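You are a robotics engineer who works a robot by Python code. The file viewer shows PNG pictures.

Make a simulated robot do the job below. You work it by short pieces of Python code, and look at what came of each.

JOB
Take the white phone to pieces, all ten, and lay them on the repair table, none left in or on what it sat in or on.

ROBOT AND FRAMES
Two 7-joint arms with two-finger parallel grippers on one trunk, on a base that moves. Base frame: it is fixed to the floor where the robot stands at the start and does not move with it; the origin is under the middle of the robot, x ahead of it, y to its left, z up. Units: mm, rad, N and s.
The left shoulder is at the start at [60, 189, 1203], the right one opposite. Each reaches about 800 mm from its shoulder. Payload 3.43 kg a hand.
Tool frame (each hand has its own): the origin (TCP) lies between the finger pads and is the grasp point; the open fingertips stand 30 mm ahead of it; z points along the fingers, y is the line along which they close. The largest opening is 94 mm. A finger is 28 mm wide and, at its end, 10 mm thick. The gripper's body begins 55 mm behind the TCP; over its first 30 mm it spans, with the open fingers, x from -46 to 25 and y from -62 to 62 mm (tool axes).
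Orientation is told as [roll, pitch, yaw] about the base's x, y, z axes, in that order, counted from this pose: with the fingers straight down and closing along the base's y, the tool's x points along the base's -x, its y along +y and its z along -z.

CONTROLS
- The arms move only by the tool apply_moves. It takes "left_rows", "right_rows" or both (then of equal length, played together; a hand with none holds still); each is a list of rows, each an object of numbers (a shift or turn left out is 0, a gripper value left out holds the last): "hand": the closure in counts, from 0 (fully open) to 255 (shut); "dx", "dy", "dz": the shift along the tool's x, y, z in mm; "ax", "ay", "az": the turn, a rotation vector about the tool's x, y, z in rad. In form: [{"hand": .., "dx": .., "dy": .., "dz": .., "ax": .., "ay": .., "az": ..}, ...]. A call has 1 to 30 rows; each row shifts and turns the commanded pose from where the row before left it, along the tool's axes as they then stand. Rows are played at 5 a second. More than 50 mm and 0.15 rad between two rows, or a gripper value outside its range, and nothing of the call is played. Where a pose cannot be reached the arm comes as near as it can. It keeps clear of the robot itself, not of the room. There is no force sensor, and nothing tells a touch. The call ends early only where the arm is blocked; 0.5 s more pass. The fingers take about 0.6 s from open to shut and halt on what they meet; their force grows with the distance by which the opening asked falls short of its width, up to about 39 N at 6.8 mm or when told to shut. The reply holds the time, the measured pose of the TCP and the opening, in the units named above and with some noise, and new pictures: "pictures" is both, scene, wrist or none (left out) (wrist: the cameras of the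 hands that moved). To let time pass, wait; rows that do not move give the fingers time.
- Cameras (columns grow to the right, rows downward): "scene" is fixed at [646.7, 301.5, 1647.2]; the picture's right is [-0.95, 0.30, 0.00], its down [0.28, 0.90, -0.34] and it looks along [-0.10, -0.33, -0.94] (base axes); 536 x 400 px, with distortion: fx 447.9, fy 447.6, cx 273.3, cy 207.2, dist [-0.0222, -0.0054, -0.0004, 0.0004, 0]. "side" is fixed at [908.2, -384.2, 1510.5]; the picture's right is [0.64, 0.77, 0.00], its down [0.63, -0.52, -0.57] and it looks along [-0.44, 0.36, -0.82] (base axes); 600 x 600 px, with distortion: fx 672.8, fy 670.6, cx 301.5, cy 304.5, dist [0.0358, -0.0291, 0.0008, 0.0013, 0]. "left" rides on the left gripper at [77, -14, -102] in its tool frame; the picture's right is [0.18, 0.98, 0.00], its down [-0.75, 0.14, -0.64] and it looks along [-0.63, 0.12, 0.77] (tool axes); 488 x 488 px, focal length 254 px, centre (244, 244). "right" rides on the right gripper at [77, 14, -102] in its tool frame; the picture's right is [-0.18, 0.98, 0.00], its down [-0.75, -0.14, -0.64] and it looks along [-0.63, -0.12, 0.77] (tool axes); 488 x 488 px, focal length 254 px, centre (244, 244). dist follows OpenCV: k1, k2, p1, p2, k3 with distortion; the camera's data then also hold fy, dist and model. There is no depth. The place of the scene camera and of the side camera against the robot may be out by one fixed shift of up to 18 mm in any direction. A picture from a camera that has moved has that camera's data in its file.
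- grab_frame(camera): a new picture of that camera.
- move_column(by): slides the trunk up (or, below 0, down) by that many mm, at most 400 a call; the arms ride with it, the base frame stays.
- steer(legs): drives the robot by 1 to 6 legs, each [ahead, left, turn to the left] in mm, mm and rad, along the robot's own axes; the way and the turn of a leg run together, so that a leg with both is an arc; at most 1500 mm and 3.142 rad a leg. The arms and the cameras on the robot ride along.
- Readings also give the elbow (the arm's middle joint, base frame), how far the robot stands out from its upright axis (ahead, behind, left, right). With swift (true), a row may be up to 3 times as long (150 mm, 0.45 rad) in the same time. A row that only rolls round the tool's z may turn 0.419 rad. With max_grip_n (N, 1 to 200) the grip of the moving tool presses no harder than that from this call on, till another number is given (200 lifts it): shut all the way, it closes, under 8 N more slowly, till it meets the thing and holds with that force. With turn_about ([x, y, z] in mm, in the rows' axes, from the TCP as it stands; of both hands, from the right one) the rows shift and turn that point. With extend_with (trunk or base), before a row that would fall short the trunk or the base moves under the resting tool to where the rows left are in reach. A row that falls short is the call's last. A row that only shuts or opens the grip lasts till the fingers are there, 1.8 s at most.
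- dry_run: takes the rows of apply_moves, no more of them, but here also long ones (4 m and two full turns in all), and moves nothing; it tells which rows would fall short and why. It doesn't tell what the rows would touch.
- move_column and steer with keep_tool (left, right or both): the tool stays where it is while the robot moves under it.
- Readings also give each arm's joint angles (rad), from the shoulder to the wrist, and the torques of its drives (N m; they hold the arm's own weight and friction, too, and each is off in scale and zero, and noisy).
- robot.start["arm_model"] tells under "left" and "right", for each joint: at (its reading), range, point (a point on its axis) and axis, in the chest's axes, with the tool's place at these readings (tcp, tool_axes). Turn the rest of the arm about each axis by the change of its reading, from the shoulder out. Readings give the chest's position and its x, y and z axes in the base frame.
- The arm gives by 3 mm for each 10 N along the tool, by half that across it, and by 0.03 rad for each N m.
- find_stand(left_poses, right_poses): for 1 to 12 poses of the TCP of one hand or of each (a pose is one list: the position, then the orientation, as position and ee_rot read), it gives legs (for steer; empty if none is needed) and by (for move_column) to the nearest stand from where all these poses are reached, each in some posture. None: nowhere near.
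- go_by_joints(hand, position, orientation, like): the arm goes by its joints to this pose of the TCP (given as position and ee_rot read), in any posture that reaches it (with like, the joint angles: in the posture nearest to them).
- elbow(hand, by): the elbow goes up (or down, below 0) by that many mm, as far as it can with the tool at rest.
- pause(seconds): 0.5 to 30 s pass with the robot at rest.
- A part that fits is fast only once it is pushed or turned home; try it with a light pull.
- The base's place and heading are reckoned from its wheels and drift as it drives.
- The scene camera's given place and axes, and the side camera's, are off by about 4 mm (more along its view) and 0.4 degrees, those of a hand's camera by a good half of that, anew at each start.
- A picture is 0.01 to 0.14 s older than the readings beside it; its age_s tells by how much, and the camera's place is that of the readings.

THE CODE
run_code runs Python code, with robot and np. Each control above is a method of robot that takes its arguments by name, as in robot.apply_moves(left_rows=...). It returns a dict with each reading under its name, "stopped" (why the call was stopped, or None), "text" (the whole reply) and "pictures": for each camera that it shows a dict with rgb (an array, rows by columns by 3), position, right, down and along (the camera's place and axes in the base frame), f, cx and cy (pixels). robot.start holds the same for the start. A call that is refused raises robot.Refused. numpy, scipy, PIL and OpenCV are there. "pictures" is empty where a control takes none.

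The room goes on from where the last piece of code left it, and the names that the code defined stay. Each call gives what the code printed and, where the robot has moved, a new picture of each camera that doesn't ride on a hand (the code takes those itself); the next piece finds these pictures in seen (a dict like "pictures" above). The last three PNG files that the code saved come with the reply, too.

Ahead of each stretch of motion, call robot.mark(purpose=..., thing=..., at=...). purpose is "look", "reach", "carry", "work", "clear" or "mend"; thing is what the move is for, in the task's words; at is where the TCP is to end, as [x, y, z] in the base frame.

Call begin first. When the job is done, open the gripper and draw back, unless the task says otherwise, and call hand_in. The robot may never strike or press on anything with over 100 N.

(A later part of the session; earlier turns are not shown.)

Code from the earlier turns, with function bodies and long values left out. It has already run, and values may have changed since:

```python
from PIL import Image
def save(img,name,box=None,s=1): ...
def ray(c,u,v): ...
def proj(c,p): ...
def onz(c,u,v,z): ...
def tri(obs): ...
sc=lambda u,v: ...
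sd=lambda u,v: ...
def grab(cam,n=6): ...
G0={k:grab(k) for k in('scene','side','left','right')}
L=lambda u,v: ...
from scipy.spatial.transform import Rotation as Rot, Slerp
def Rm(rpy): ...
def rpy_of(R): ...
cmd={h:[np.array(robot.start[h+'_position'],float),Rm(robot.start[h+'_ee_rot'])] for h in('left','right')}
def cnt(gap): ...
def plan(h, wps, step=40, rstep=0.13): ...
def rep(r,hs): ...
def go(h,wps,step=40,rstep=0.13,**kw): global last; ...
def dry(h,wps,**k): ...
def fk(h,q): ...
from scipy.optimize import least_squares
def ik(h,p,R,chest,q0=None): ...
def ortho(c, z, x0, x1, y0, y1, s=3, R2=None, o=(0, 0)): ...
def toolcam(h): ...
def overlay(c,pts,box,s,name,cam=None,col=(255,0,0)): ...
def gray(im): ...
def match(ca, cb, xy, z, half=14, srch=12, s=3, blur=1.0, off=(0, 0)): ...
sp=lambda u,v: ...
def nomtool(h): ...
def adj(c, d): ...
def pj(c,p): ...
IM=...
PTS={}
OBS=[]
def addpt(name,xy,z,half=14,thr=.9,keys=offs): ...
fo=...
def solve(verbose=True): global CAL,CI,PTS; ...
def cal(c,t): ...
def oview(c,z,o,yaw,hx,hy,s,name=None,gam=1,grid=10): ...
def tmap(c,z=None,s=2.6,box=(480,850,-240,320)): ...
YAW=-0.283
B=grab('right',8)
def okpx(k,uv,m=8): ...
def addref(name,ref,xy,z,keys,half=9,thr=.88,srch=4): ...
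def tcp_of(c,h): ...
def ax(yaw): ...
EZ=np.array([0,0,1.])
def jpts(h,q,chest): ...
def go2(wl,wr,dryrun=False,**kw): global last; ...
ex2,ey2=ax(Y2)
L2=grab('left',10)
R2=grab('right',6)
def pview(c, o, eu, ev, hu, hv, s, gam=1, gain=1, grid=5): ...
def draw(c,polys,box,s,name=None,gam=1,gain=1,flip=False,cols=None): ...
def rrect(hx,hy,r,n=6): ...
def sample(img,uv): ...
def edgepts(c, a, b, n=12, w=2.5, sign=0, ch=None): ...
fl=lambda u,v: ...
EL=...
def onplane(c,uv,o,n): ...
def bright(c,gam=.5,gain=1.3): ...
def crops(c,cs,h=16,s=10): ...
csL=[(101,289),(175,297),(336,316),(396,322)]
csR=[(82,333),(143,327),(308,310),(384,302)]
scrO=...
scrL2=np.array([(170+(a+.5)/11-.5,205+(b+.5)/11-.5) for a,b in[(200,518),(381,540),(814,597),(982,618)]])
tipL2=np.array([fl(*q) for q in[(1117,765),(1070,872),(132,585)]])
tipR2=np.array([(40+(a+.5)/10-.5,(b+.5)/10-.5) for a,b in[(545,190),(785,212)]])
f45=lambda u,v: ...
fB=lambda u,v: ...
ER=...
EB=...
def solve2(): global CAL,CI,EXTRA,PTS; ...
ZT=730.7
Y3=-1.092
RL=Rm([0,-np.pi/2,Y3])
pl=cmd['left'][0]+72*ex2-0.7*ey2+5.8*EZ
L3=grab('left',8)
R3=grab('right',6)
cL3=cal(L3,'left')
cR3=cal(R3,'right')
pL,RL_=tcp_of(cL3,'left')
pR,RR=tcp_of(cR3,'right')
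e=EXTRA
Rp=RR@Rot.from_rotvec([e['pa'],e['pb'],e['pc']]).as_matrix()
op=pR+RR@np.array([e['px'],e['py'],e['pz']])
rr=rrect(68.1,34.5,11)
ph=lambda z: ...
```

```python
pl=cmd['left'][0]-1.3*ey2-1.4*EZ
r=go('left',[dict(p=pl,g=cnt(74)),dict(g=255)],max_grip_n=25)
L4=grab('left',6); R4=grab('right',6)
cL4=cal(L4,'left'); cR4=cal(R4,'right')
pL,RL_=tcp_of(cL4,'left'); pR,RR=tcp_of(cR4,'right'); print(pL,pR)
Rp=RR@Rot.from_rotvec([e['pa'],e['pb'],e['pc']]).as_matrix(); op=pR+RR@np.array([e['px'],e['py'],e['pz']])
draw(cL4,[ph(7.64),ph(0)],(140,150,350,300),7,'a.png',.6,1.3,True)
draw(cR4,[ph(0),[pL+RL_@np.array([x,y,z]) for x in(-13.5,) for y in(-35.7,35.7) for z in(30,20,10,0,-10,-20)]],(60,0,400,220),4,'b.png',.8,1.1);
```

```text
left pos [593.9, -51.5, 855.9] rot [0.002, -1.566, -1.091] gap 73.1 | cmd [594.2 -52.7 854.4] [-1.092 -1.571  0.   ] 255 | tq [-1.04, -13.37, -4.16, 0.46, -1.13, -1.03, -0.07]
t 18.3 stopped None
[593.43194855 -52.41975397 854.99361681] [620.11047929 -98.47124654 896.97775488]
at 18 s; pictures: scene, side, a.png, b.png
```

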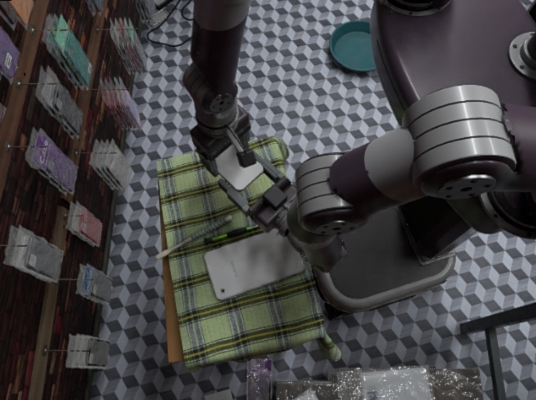

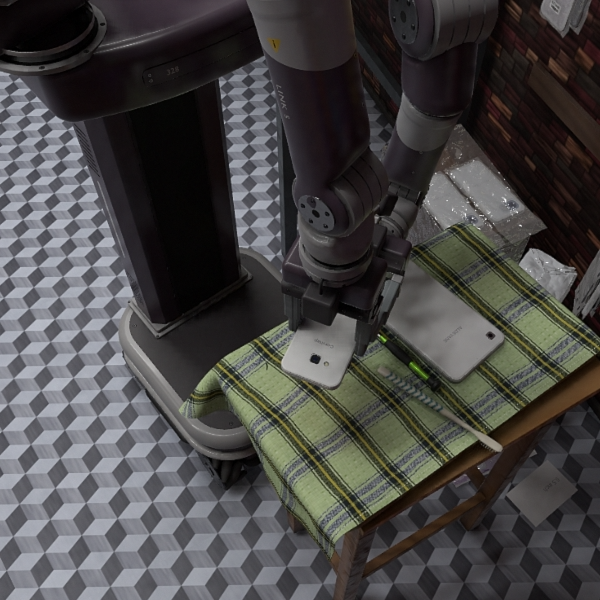

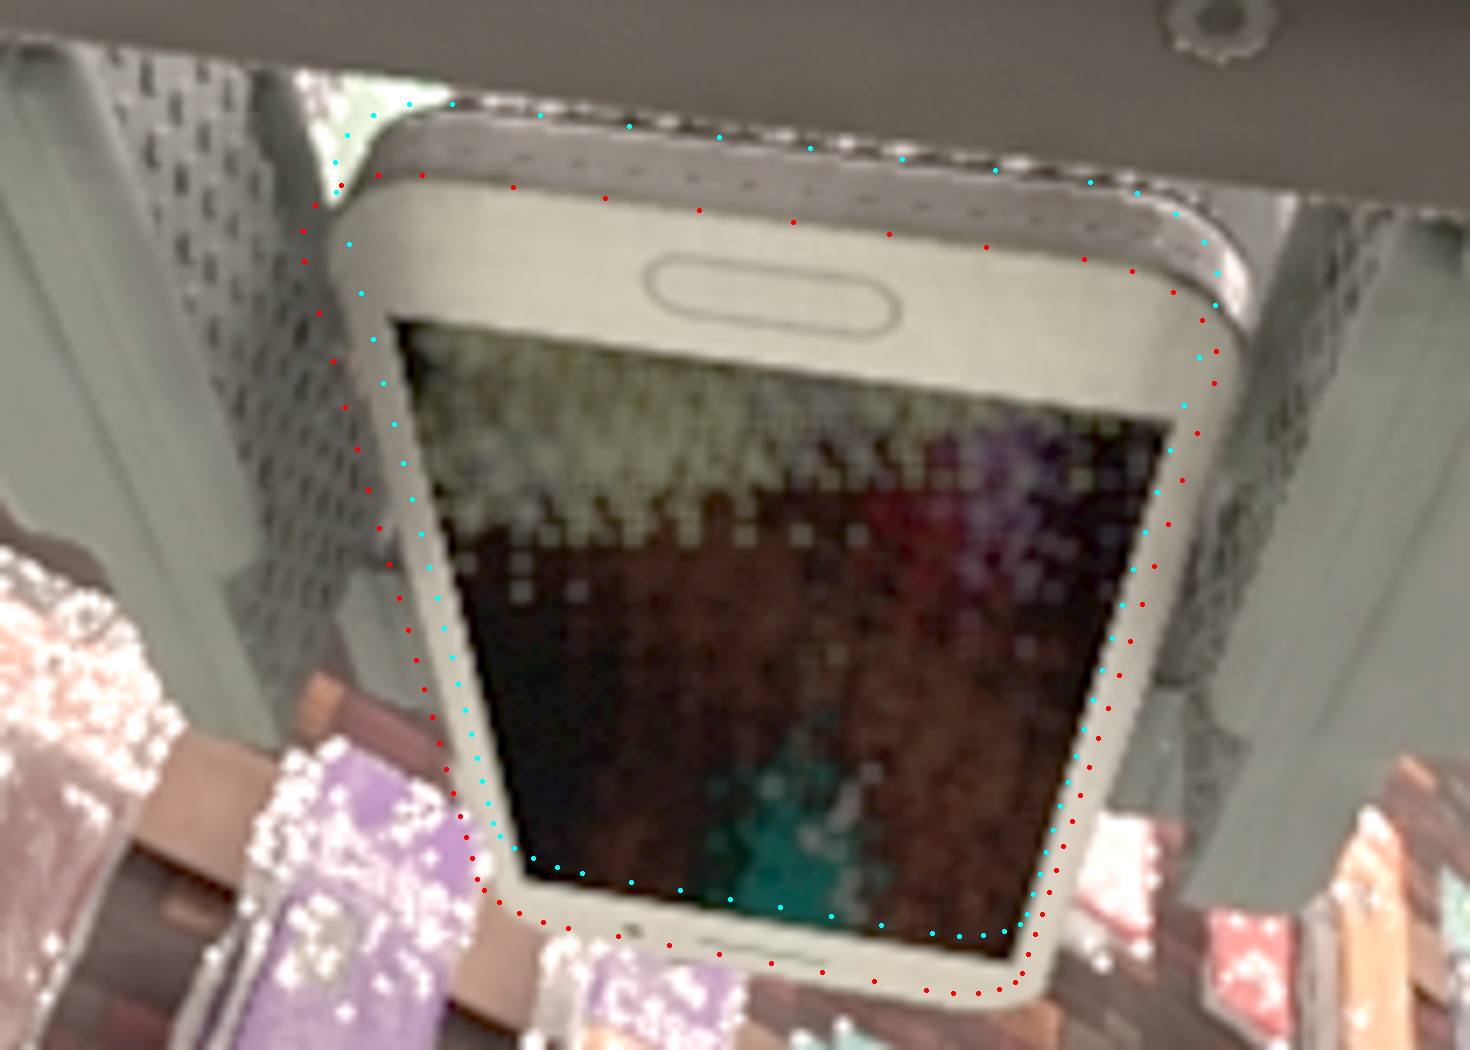

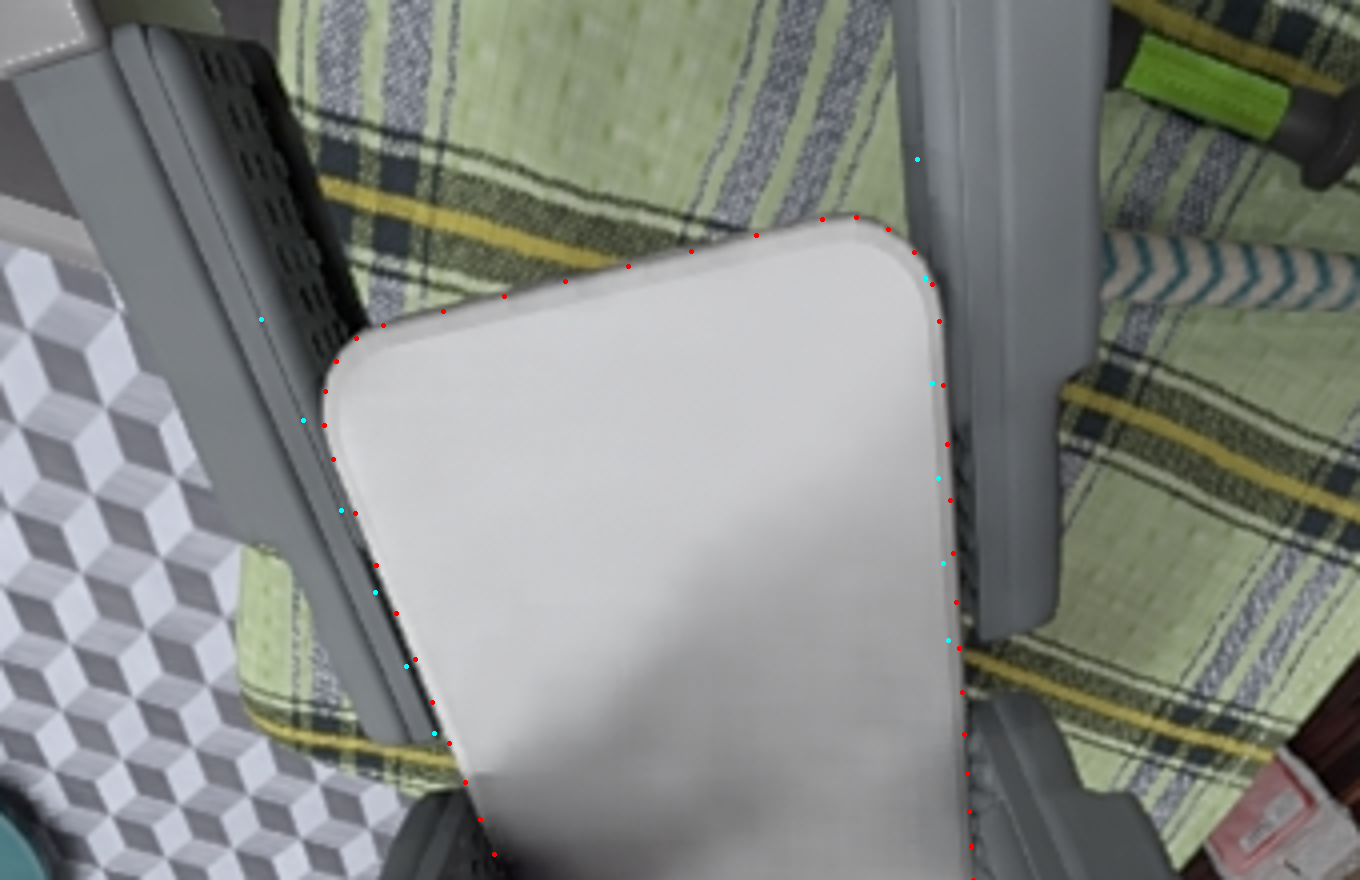

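```python
r=robot.pause(seconds=0.5); last=r; rep(r,['left','right'])
R4=grab('right',8); L4=grab('left',8)
save(bright(R4,.7,1.3),'a.png',(60,0,200,210),6)
save(bright(R4,.7,1.3),'b.png',(250,0,370,210),6)
save(bright(G0['left'],.6,1.4),'c.png',(70,155,440,310),4.2)
```

```text
left pos [593.9, -51.5, 855.9] rot [-0.07, -1.567, -1.018] gap 73.0 | cmd [594.2 -52.7 854.4] [-1.092 -1.571  0.   ] 255 | tq [-0.87, -12.76, -4.31, 0.22, -1.27, -0.98, -0.06]
right pos [619.4, -99.2, 897.4] rot [-0.004, 0.003, -1.097] gap 69.1 | cmd [620.  -99.  896.3] [ 0.   0.  -1.1] 255 | tq [0.29, -14.61, -8.73, -4.33, 0.14, -0.91, 0.09]
t 18.8 stopped None
at 19 s; pictures: scene, side, a.png, b.png, c.png
```

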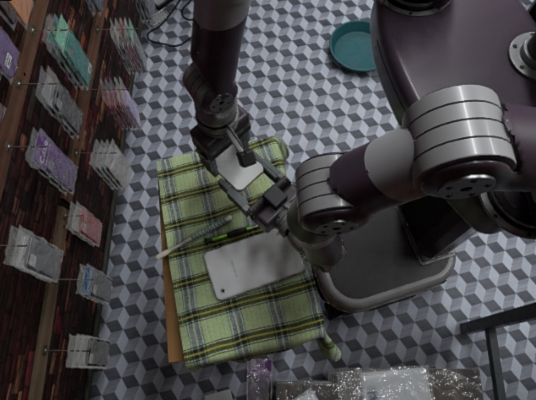

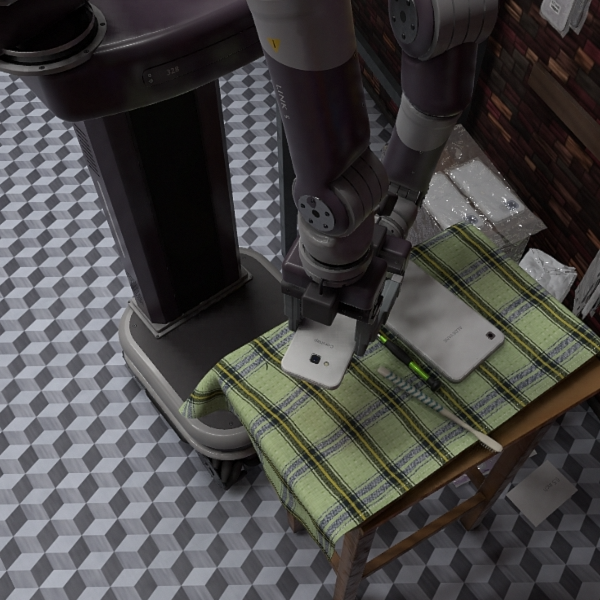

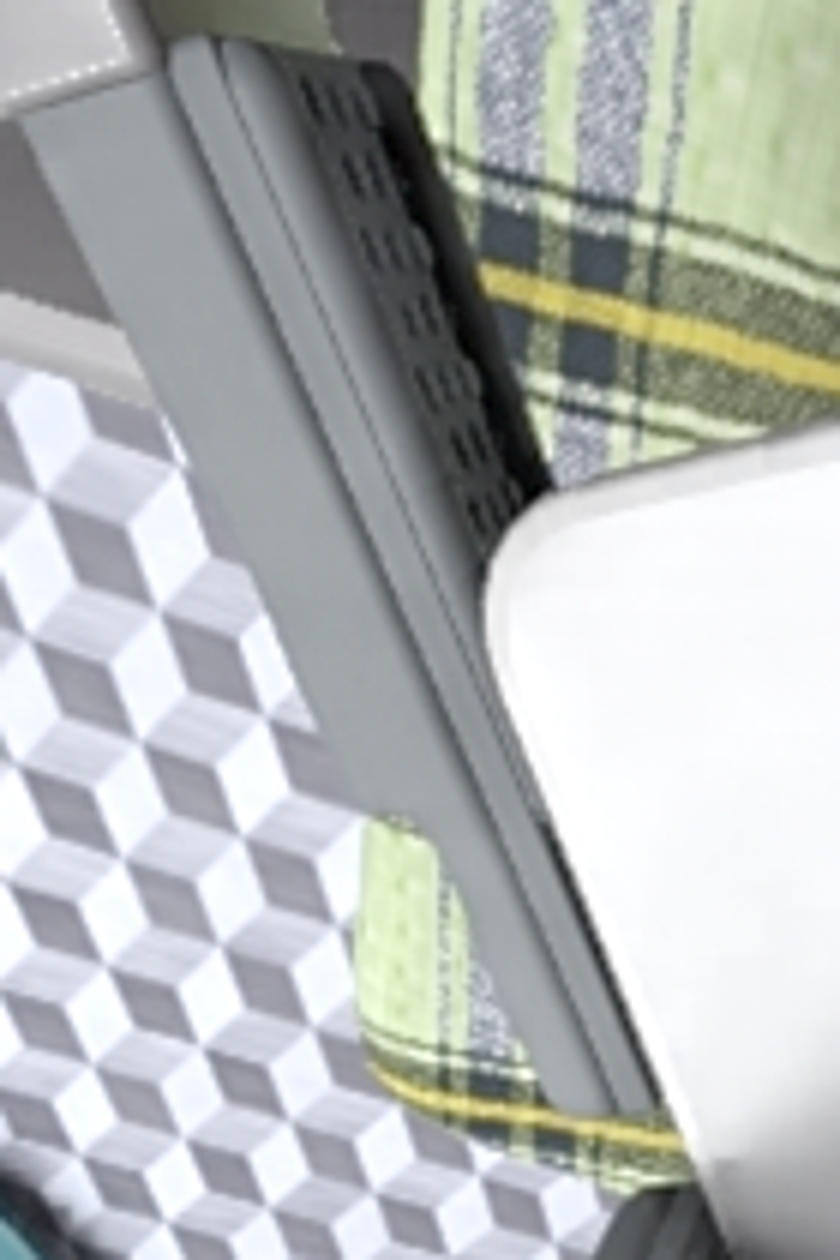

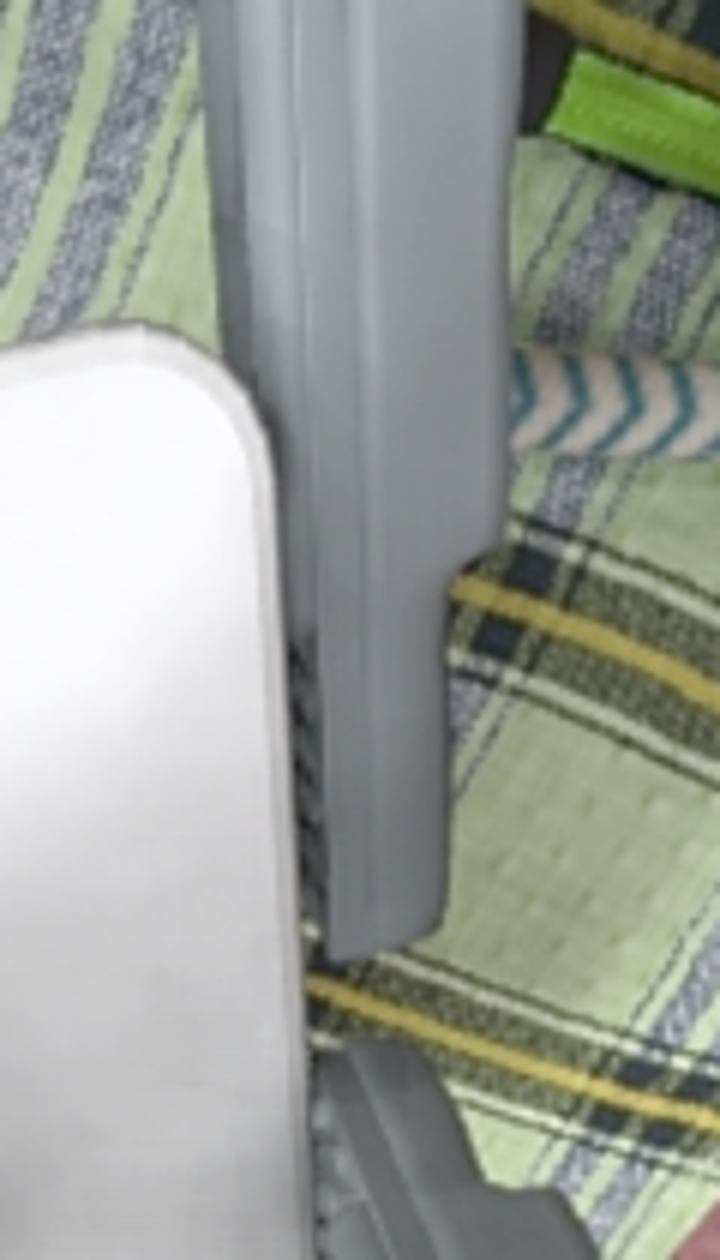

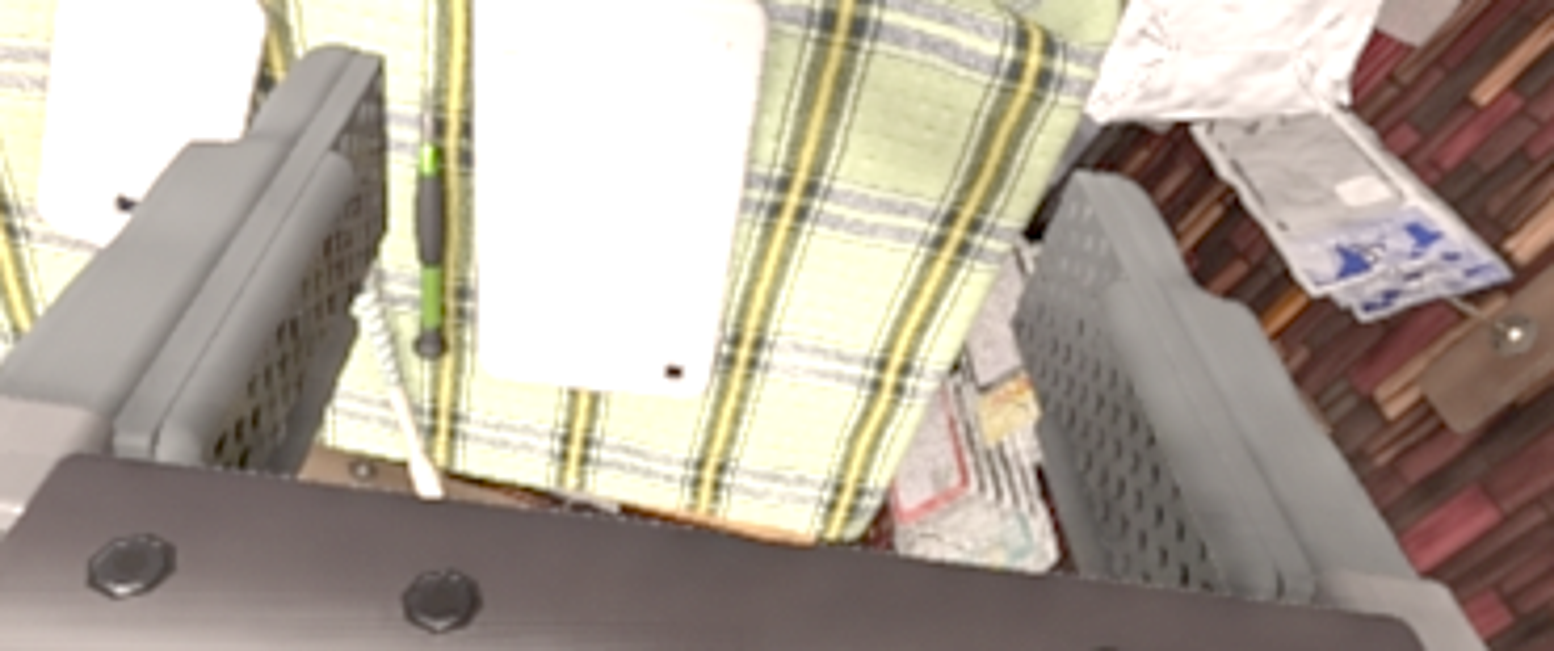

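```python
robot.mark(purpose='mend',thing='white phone body',at=list(cmd['left'][0]-18*ex2+2.7*ey2))
pl=cmd['left'][0]-18*ex2+2.7*ey2
r=go('left',[dict(g=cnt(79)),dict(p=pl,n=2),dict(g=255)],max_grip_n=33)
rep(r,['right'])
L5=grab('left',6); R5=grab('right',6)
cL5=cal(L5,'left'); cR5=cal(R5,'right')
pL,RL_=tcp_of(cL5,'left'); pR,RR=tcp_of(cR5,'right'); print(pL,pR)
Rp=RR@Rot.from_rotvec([e['pa'],e['pb'],e['pc']]).as_matrix(); op=pR+RR@np.array([e['px'],e['py'],e['pz']])
draw(cL5,[ph(7.64),ph(0)],(140,140,350,290),7,'a.png',.6,1.3,True)
draw(cR5,[ph(0),[pL+RL_@np.array([x,y,z]) for x in(-13.5,) for y in(-35.7,35.7) for z in(30,20,10,0,-10,-20)]],(60,0,400,220),4,'b.png',.8,1.1);
```

```text
left pos [587.0, -34.5, 854.9] rot [0.545, -1.568, -1.639] gap 68.9 | cmd [588.4 -35.4 854.4] [-1.092 -1.571  0.   ] 255 | tq [0.82, -13.62, -5.74, -0.59, 0.04, -1.07, -0.19]
t 21.0 stopped None
right pos [620.5, -98.1, 896.4] rot [0.003, -0.001, -1.102] gap 69.1 | cmd [620.  -99.  896.3] [ 0.   0.  -1.1] 255 | tq [0.18, -13.39, -6.33, -1.69, -0.14, 0.34, -0.09]
t 21.0 stopped None
[587.59954402 -34.61202706 856.04737538] [621.29635866 -97.38719503 897.62042151]
at 21 s; pictures: scene, side, a.png, b.png
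```

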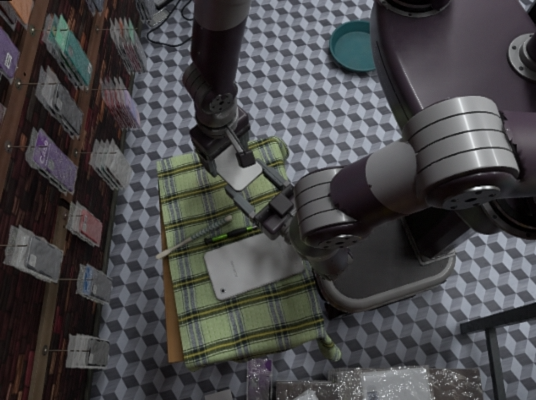

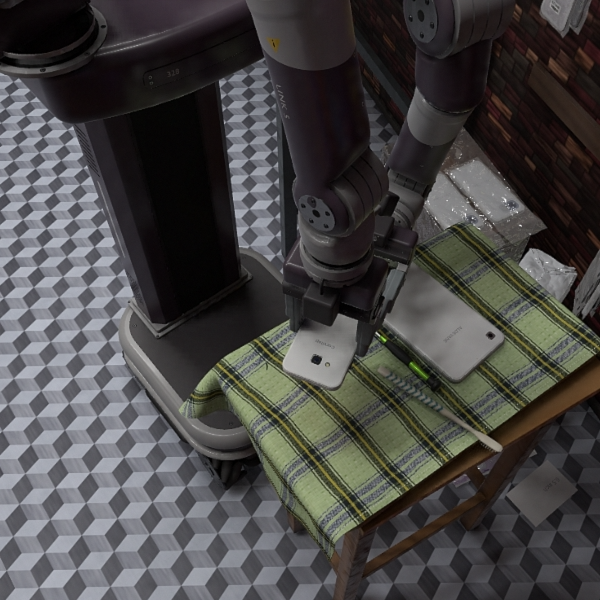

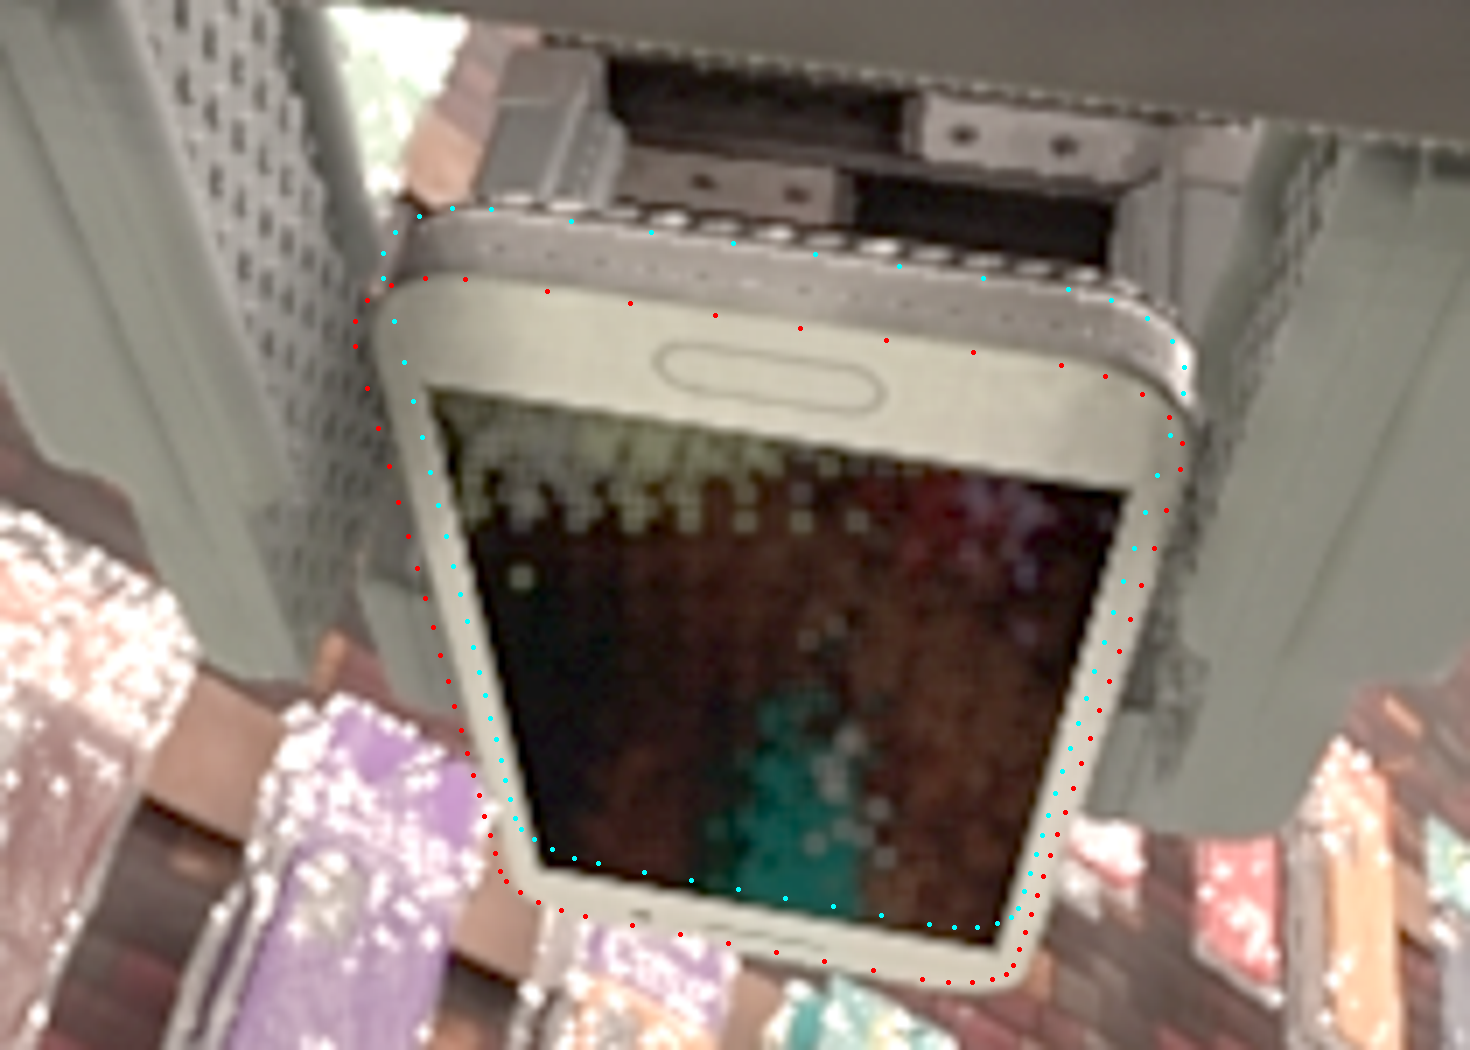

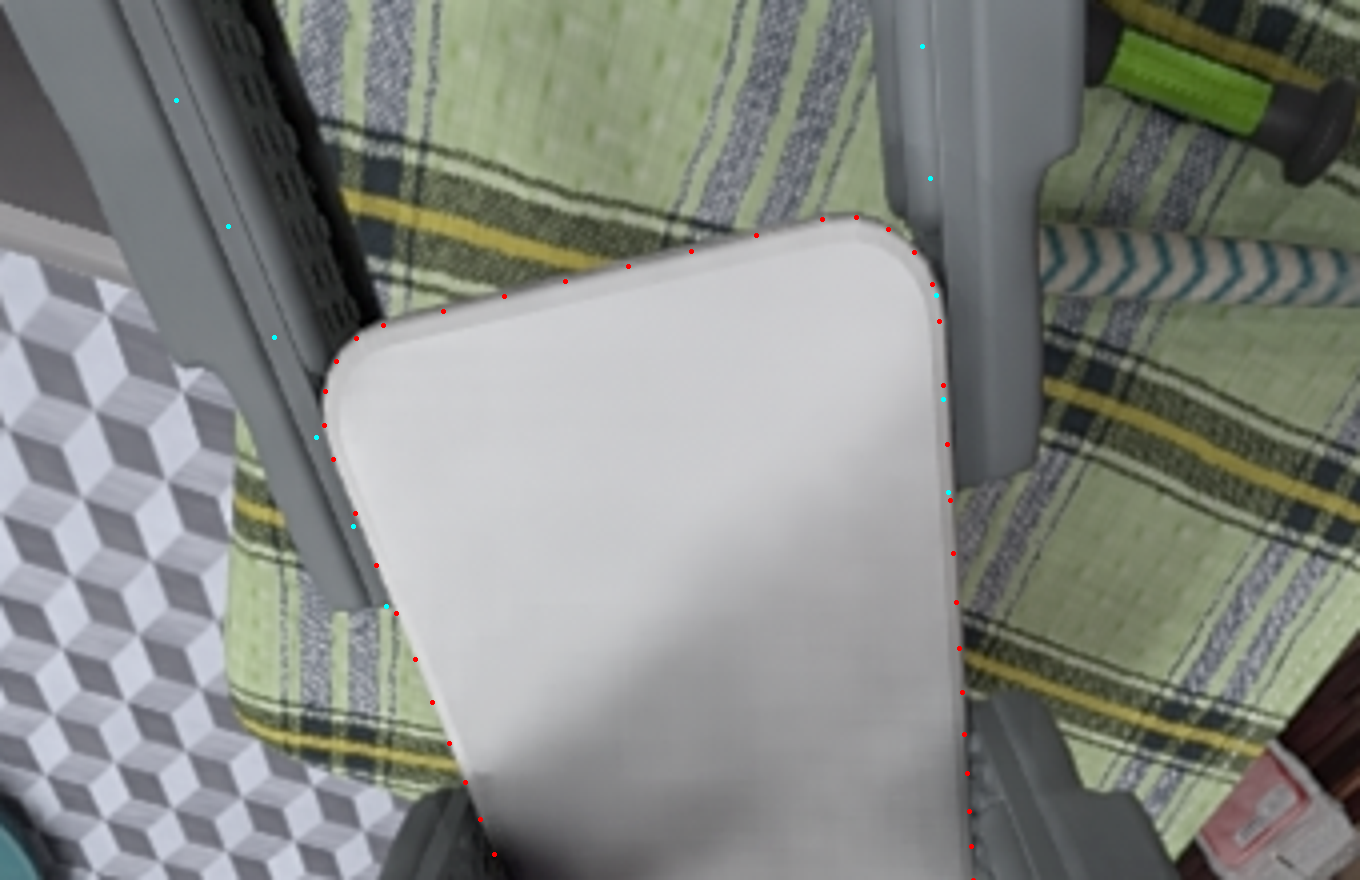

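```python
robot.mark(purpose='reach',thing='back cover',at=list(cmd['right'][0]-21*ex2+4.3*EZ))
pr=cmd['right'][0]-21*ex2+4.3*EZ
r=go('right',[dict(g=cnt(75)),dict(p=pr,R=Rm([0,0,-1.092]),n=2)])
L6=grab('left',6); R6=grab('right',6)
cL6=cal(L6,'left'); cR6=cal(R6,'right')
print(tcp_of(cL6,'left')[0],tcp_of(cR6,'right')[0])
draw(cL6,[ph(7.64),ph(0)],(140,140,350,290),7,'a.png',.6,1.3,True)
draw(cR6,[ph(0)],(60,40,400,300),4,'b.png',.8,1.1);
```

```text
right pos [612.0, -78.4, 901.7] rot [0.001, 0.001, -1.093] gap 75.1 | cmd [610.5 -80.3 900.6] [ 0.     0.    -1.092] 52 | tq [0.84, -12.59, -7.15, -2.88, 0.02, 0.01, -0.06]
t 22.3 stopped None
[587.29901733 -33.94202375 854.5279595 ] [611.73532798 -79.68719689 901.84472318]
at 22 s; pictures: scene, side, a.png, b.png
```

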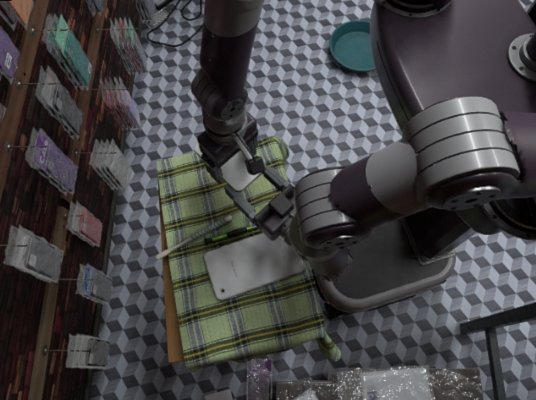

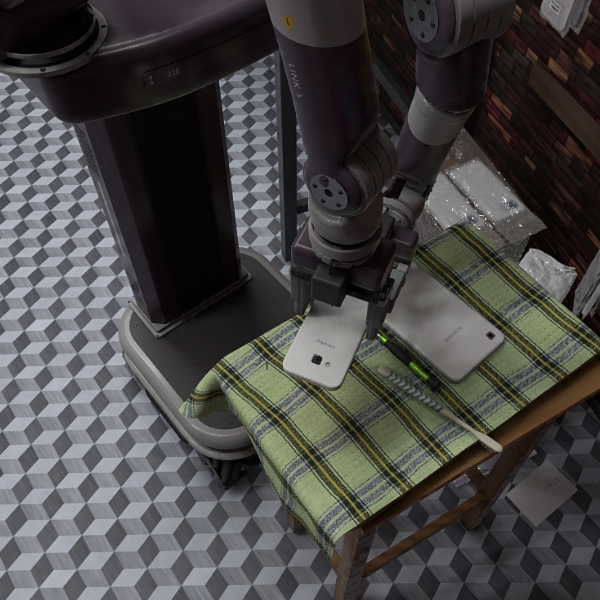

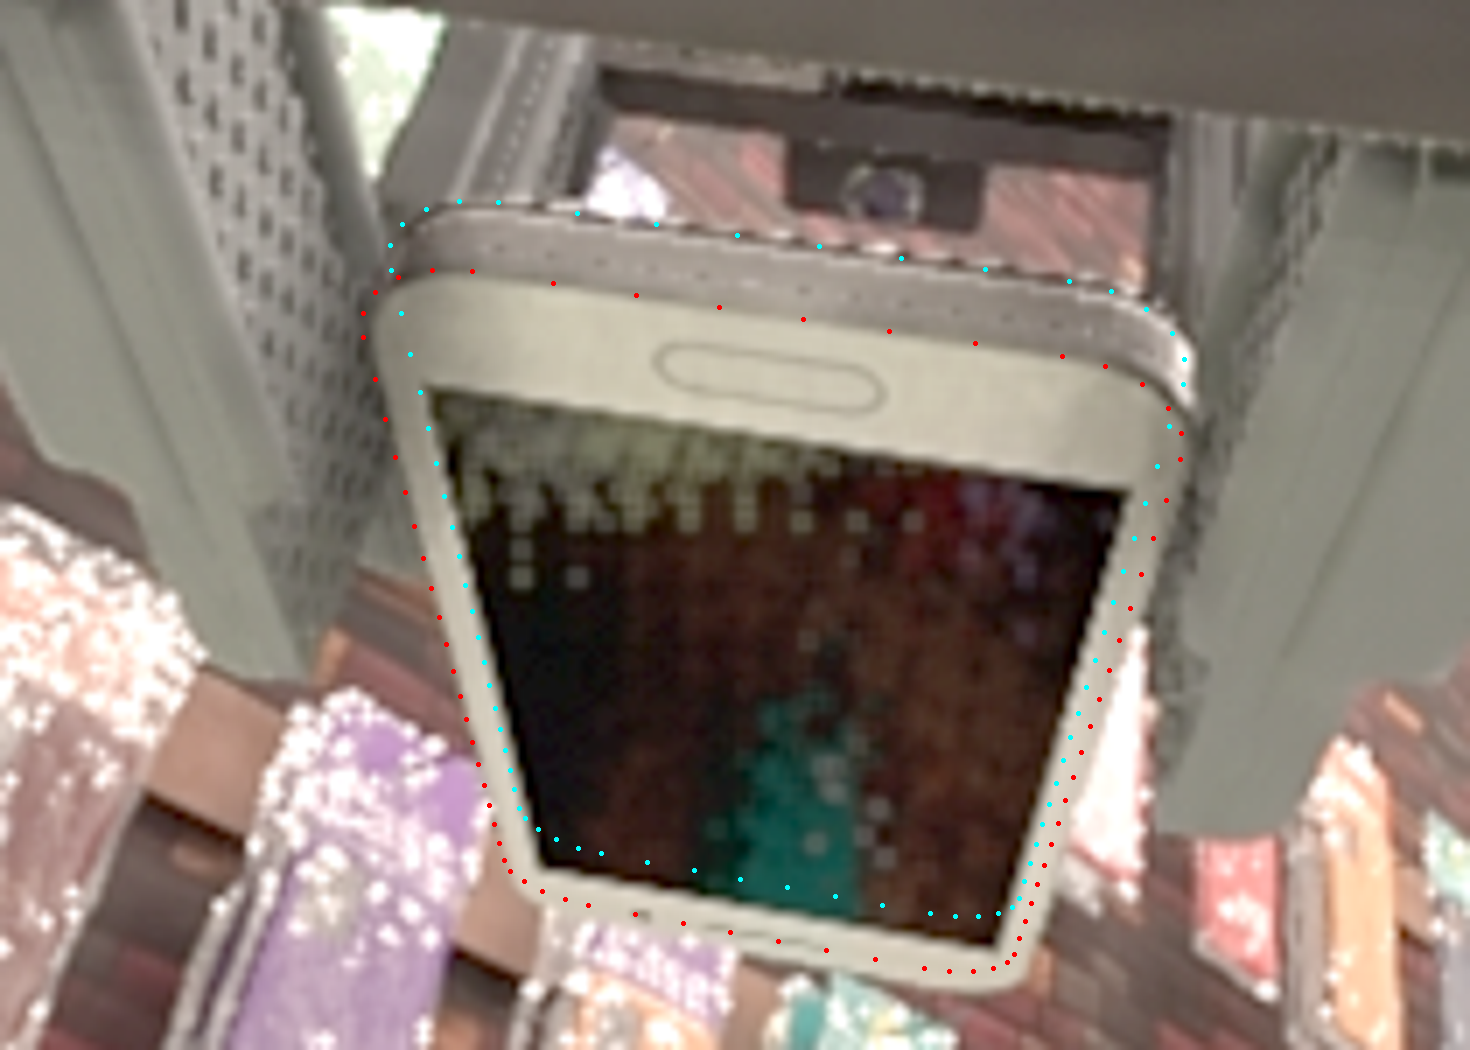

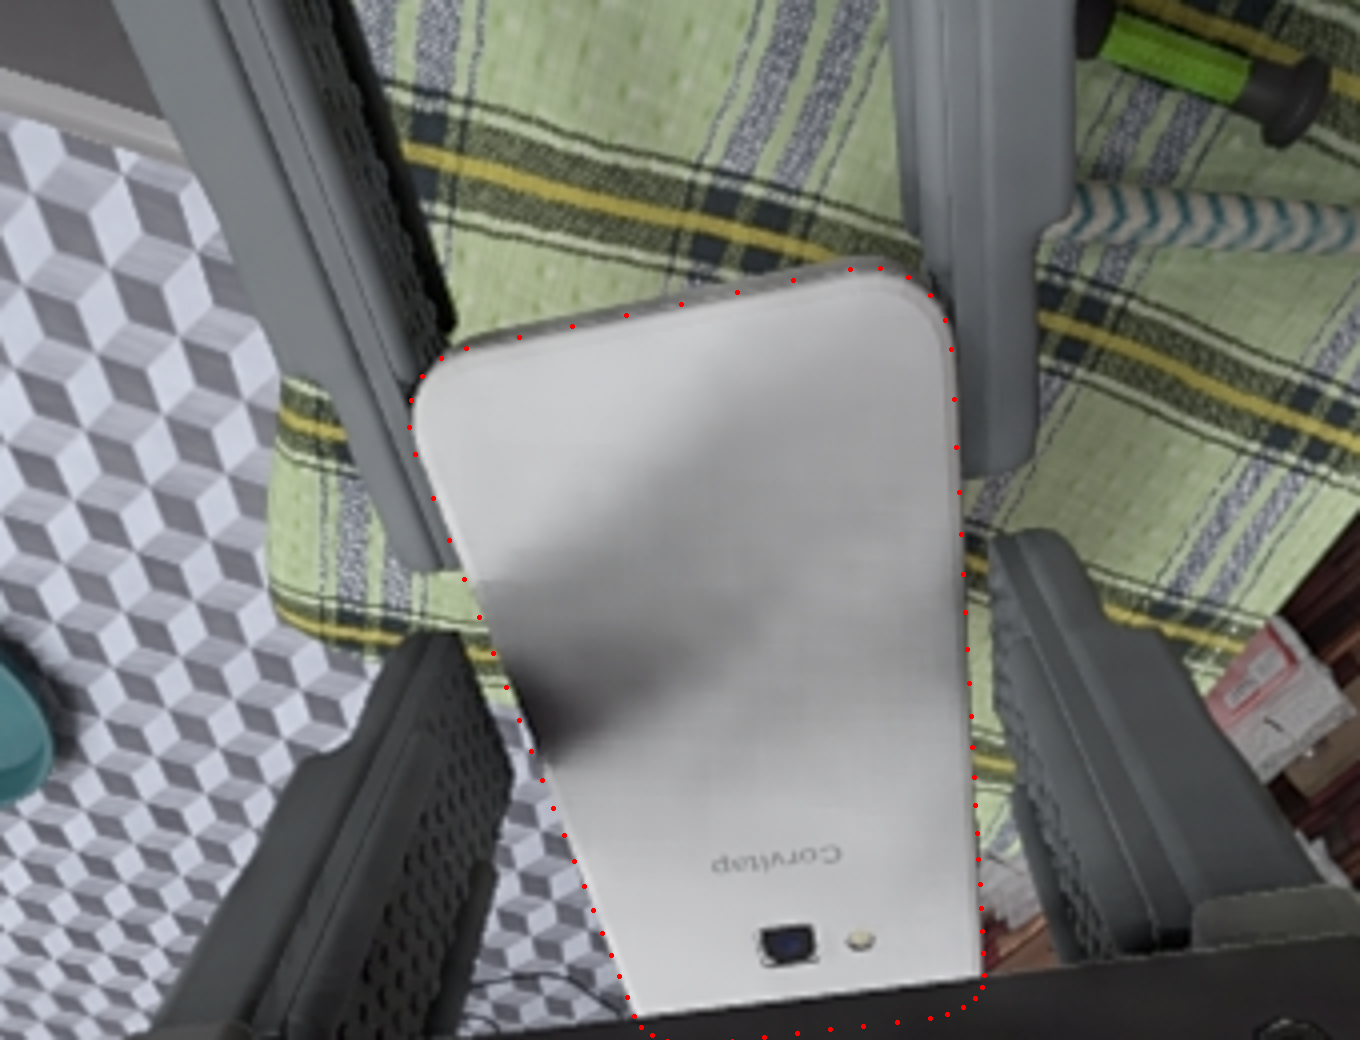

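```python
TR=adj(nomtool('right'),CAL['right']); TL=adj(nomtool('left'),CAL['left'])
f4=lambda u,v:(60+(u+.5)/4-.5,40+(v+.5)/4-.5)
def wid(c,El,Er,zs):
    for z in zs:
        a=onplane(TR,El,np.array([0,0,z]),EZ); b=onplane(TR,Er,np.array([0,0,z]),EZ)
        pa=np.polyfit(a[:,0],a[:,1],1); pb=np.polyfit(b[:,0],b[:,1],1)
        print(z,'at x=0',round(pa[1],2),round(pb[1],2),'w',round(pb[1]-pa[1],2),'at x=30',round(np.polyval(pb-pa,30),2),'slopes',pa[0].round(4),pb[0].round(4))
print('R2'); wid(R2,ER['l'],ER['r'],[24.4])
El=np.vstack([edgepts(R6,f4(420,460),f4(505,680),w=1.8),edgepts(R6,f4(565,835),f4(630,1000),w=1.8)]); Er=edgepts(R6,f4(962,490),f4(979,930),n=24,w=1.8)
print('R6'); wid(R6,El,Er,[27,28,29,30,31])
# lens in tool frame
def blob(c,u,v,h=9):
    g=gray(c['rgb'])[v-h:v+h+1,u-h:u+h+1]; w=np.clip(np.median(np.r_[g[0],g[-1]])*.6-g,0,25); Y,X=np.mgrid[-h:h+1,-h:h+1]
    return u+(w*X).sum()/w.sum(),v+(w*Y).sum()/w.sum()
print(blob(R2,252,261,12),blob(R6,257,276,11))
```

```text
R2
24.4 at x=0 -34.41 34.23 w 68.64 at x=30 68.72 slopes -0.0112 -0.0082
R6
27 at x=0 -33.21 34.47 w 67.67 at x=30 67.69 slopes 0.0029 0.0034
28 at x=0 -33.59 34.61 w 68.2 at x=30 68.21 slopes 0.0029 0.0034
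29 at x=0 -33.97 34.75 w 68.72 at x=30 68.74 slopes 0.0029 0.0034
30 at x=0 -34.35 34.9 w 69.25 at x=30 69.26 slopes 0.0029 0.0034
31 at x=0 -34.73 35.04 w 69.77 at x=30 69.79 slopes 0.0029 0.0034
(np.float64(252.56344004850612), np.float64(261.51196818873393)) (np.float64(256.6978553573059), np.float64(275.7096246743714))
at 22 s; pictures: none, as the robot has not moved
```

```python
pr=cmd['right'][0]+0.4*ey2-0.3*EZ
r=go('right',[dict(p=pr),dict(g=255)],max_grip_n=20)
robot.mark(purpose='work',thing='back cover',at=list(pr+8*EZ))
r=go('right',[dict(p=pr+8*EZ,n=5)]); rep(r,['left'])
L7=grab('left',6); R7=grab('right',6)
cL7=cal(L7,'left'); cR7=cal(R7,'right')
draw(cL7,[],(140,140,350,290),7,'a.png',.6,1.3,True)
draw(cR7,[],(60,40,400,300),4,'b.png',.8,1.1);
```

```text
right pos [611.1, -79.4, 900.7] rot [-0.001, 0.003, -1.093] gap 68.2 | cmd [610.8 -80.1 900.3] [ 0.     0.    -1.092] 255 | tq [-0.17, -12.82, -7.22, -3.19, 0.11, -0.14, -0.06]
t 23.0 stopped None
right pos [611.3, -79.5, 904.9] rot [-0.001, -0.004, -1.096] gap 68.2 | cmd [610.8 -80.1 908.3] [ 0.     0.    -1.092] 255 | tq [0.18, -17.74, -10.01, -3.45, 0.03, 0.34, -0.11]
t 24.4 stopped None
left pos [588.6, -34.9, 858.6] rot [3.036, -1.556, 2.153] gap 68.8 | cmd [588.4 -35.4 854.4] [-1.092 -1.571  0.   ] 255 | tq [0.1, -8.51, -3.04, 0.44, 0.44, 0.86, -0.07]
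t 24.4 stopped None
at 24 s; pictures: scene, side, a.png, b.png
```

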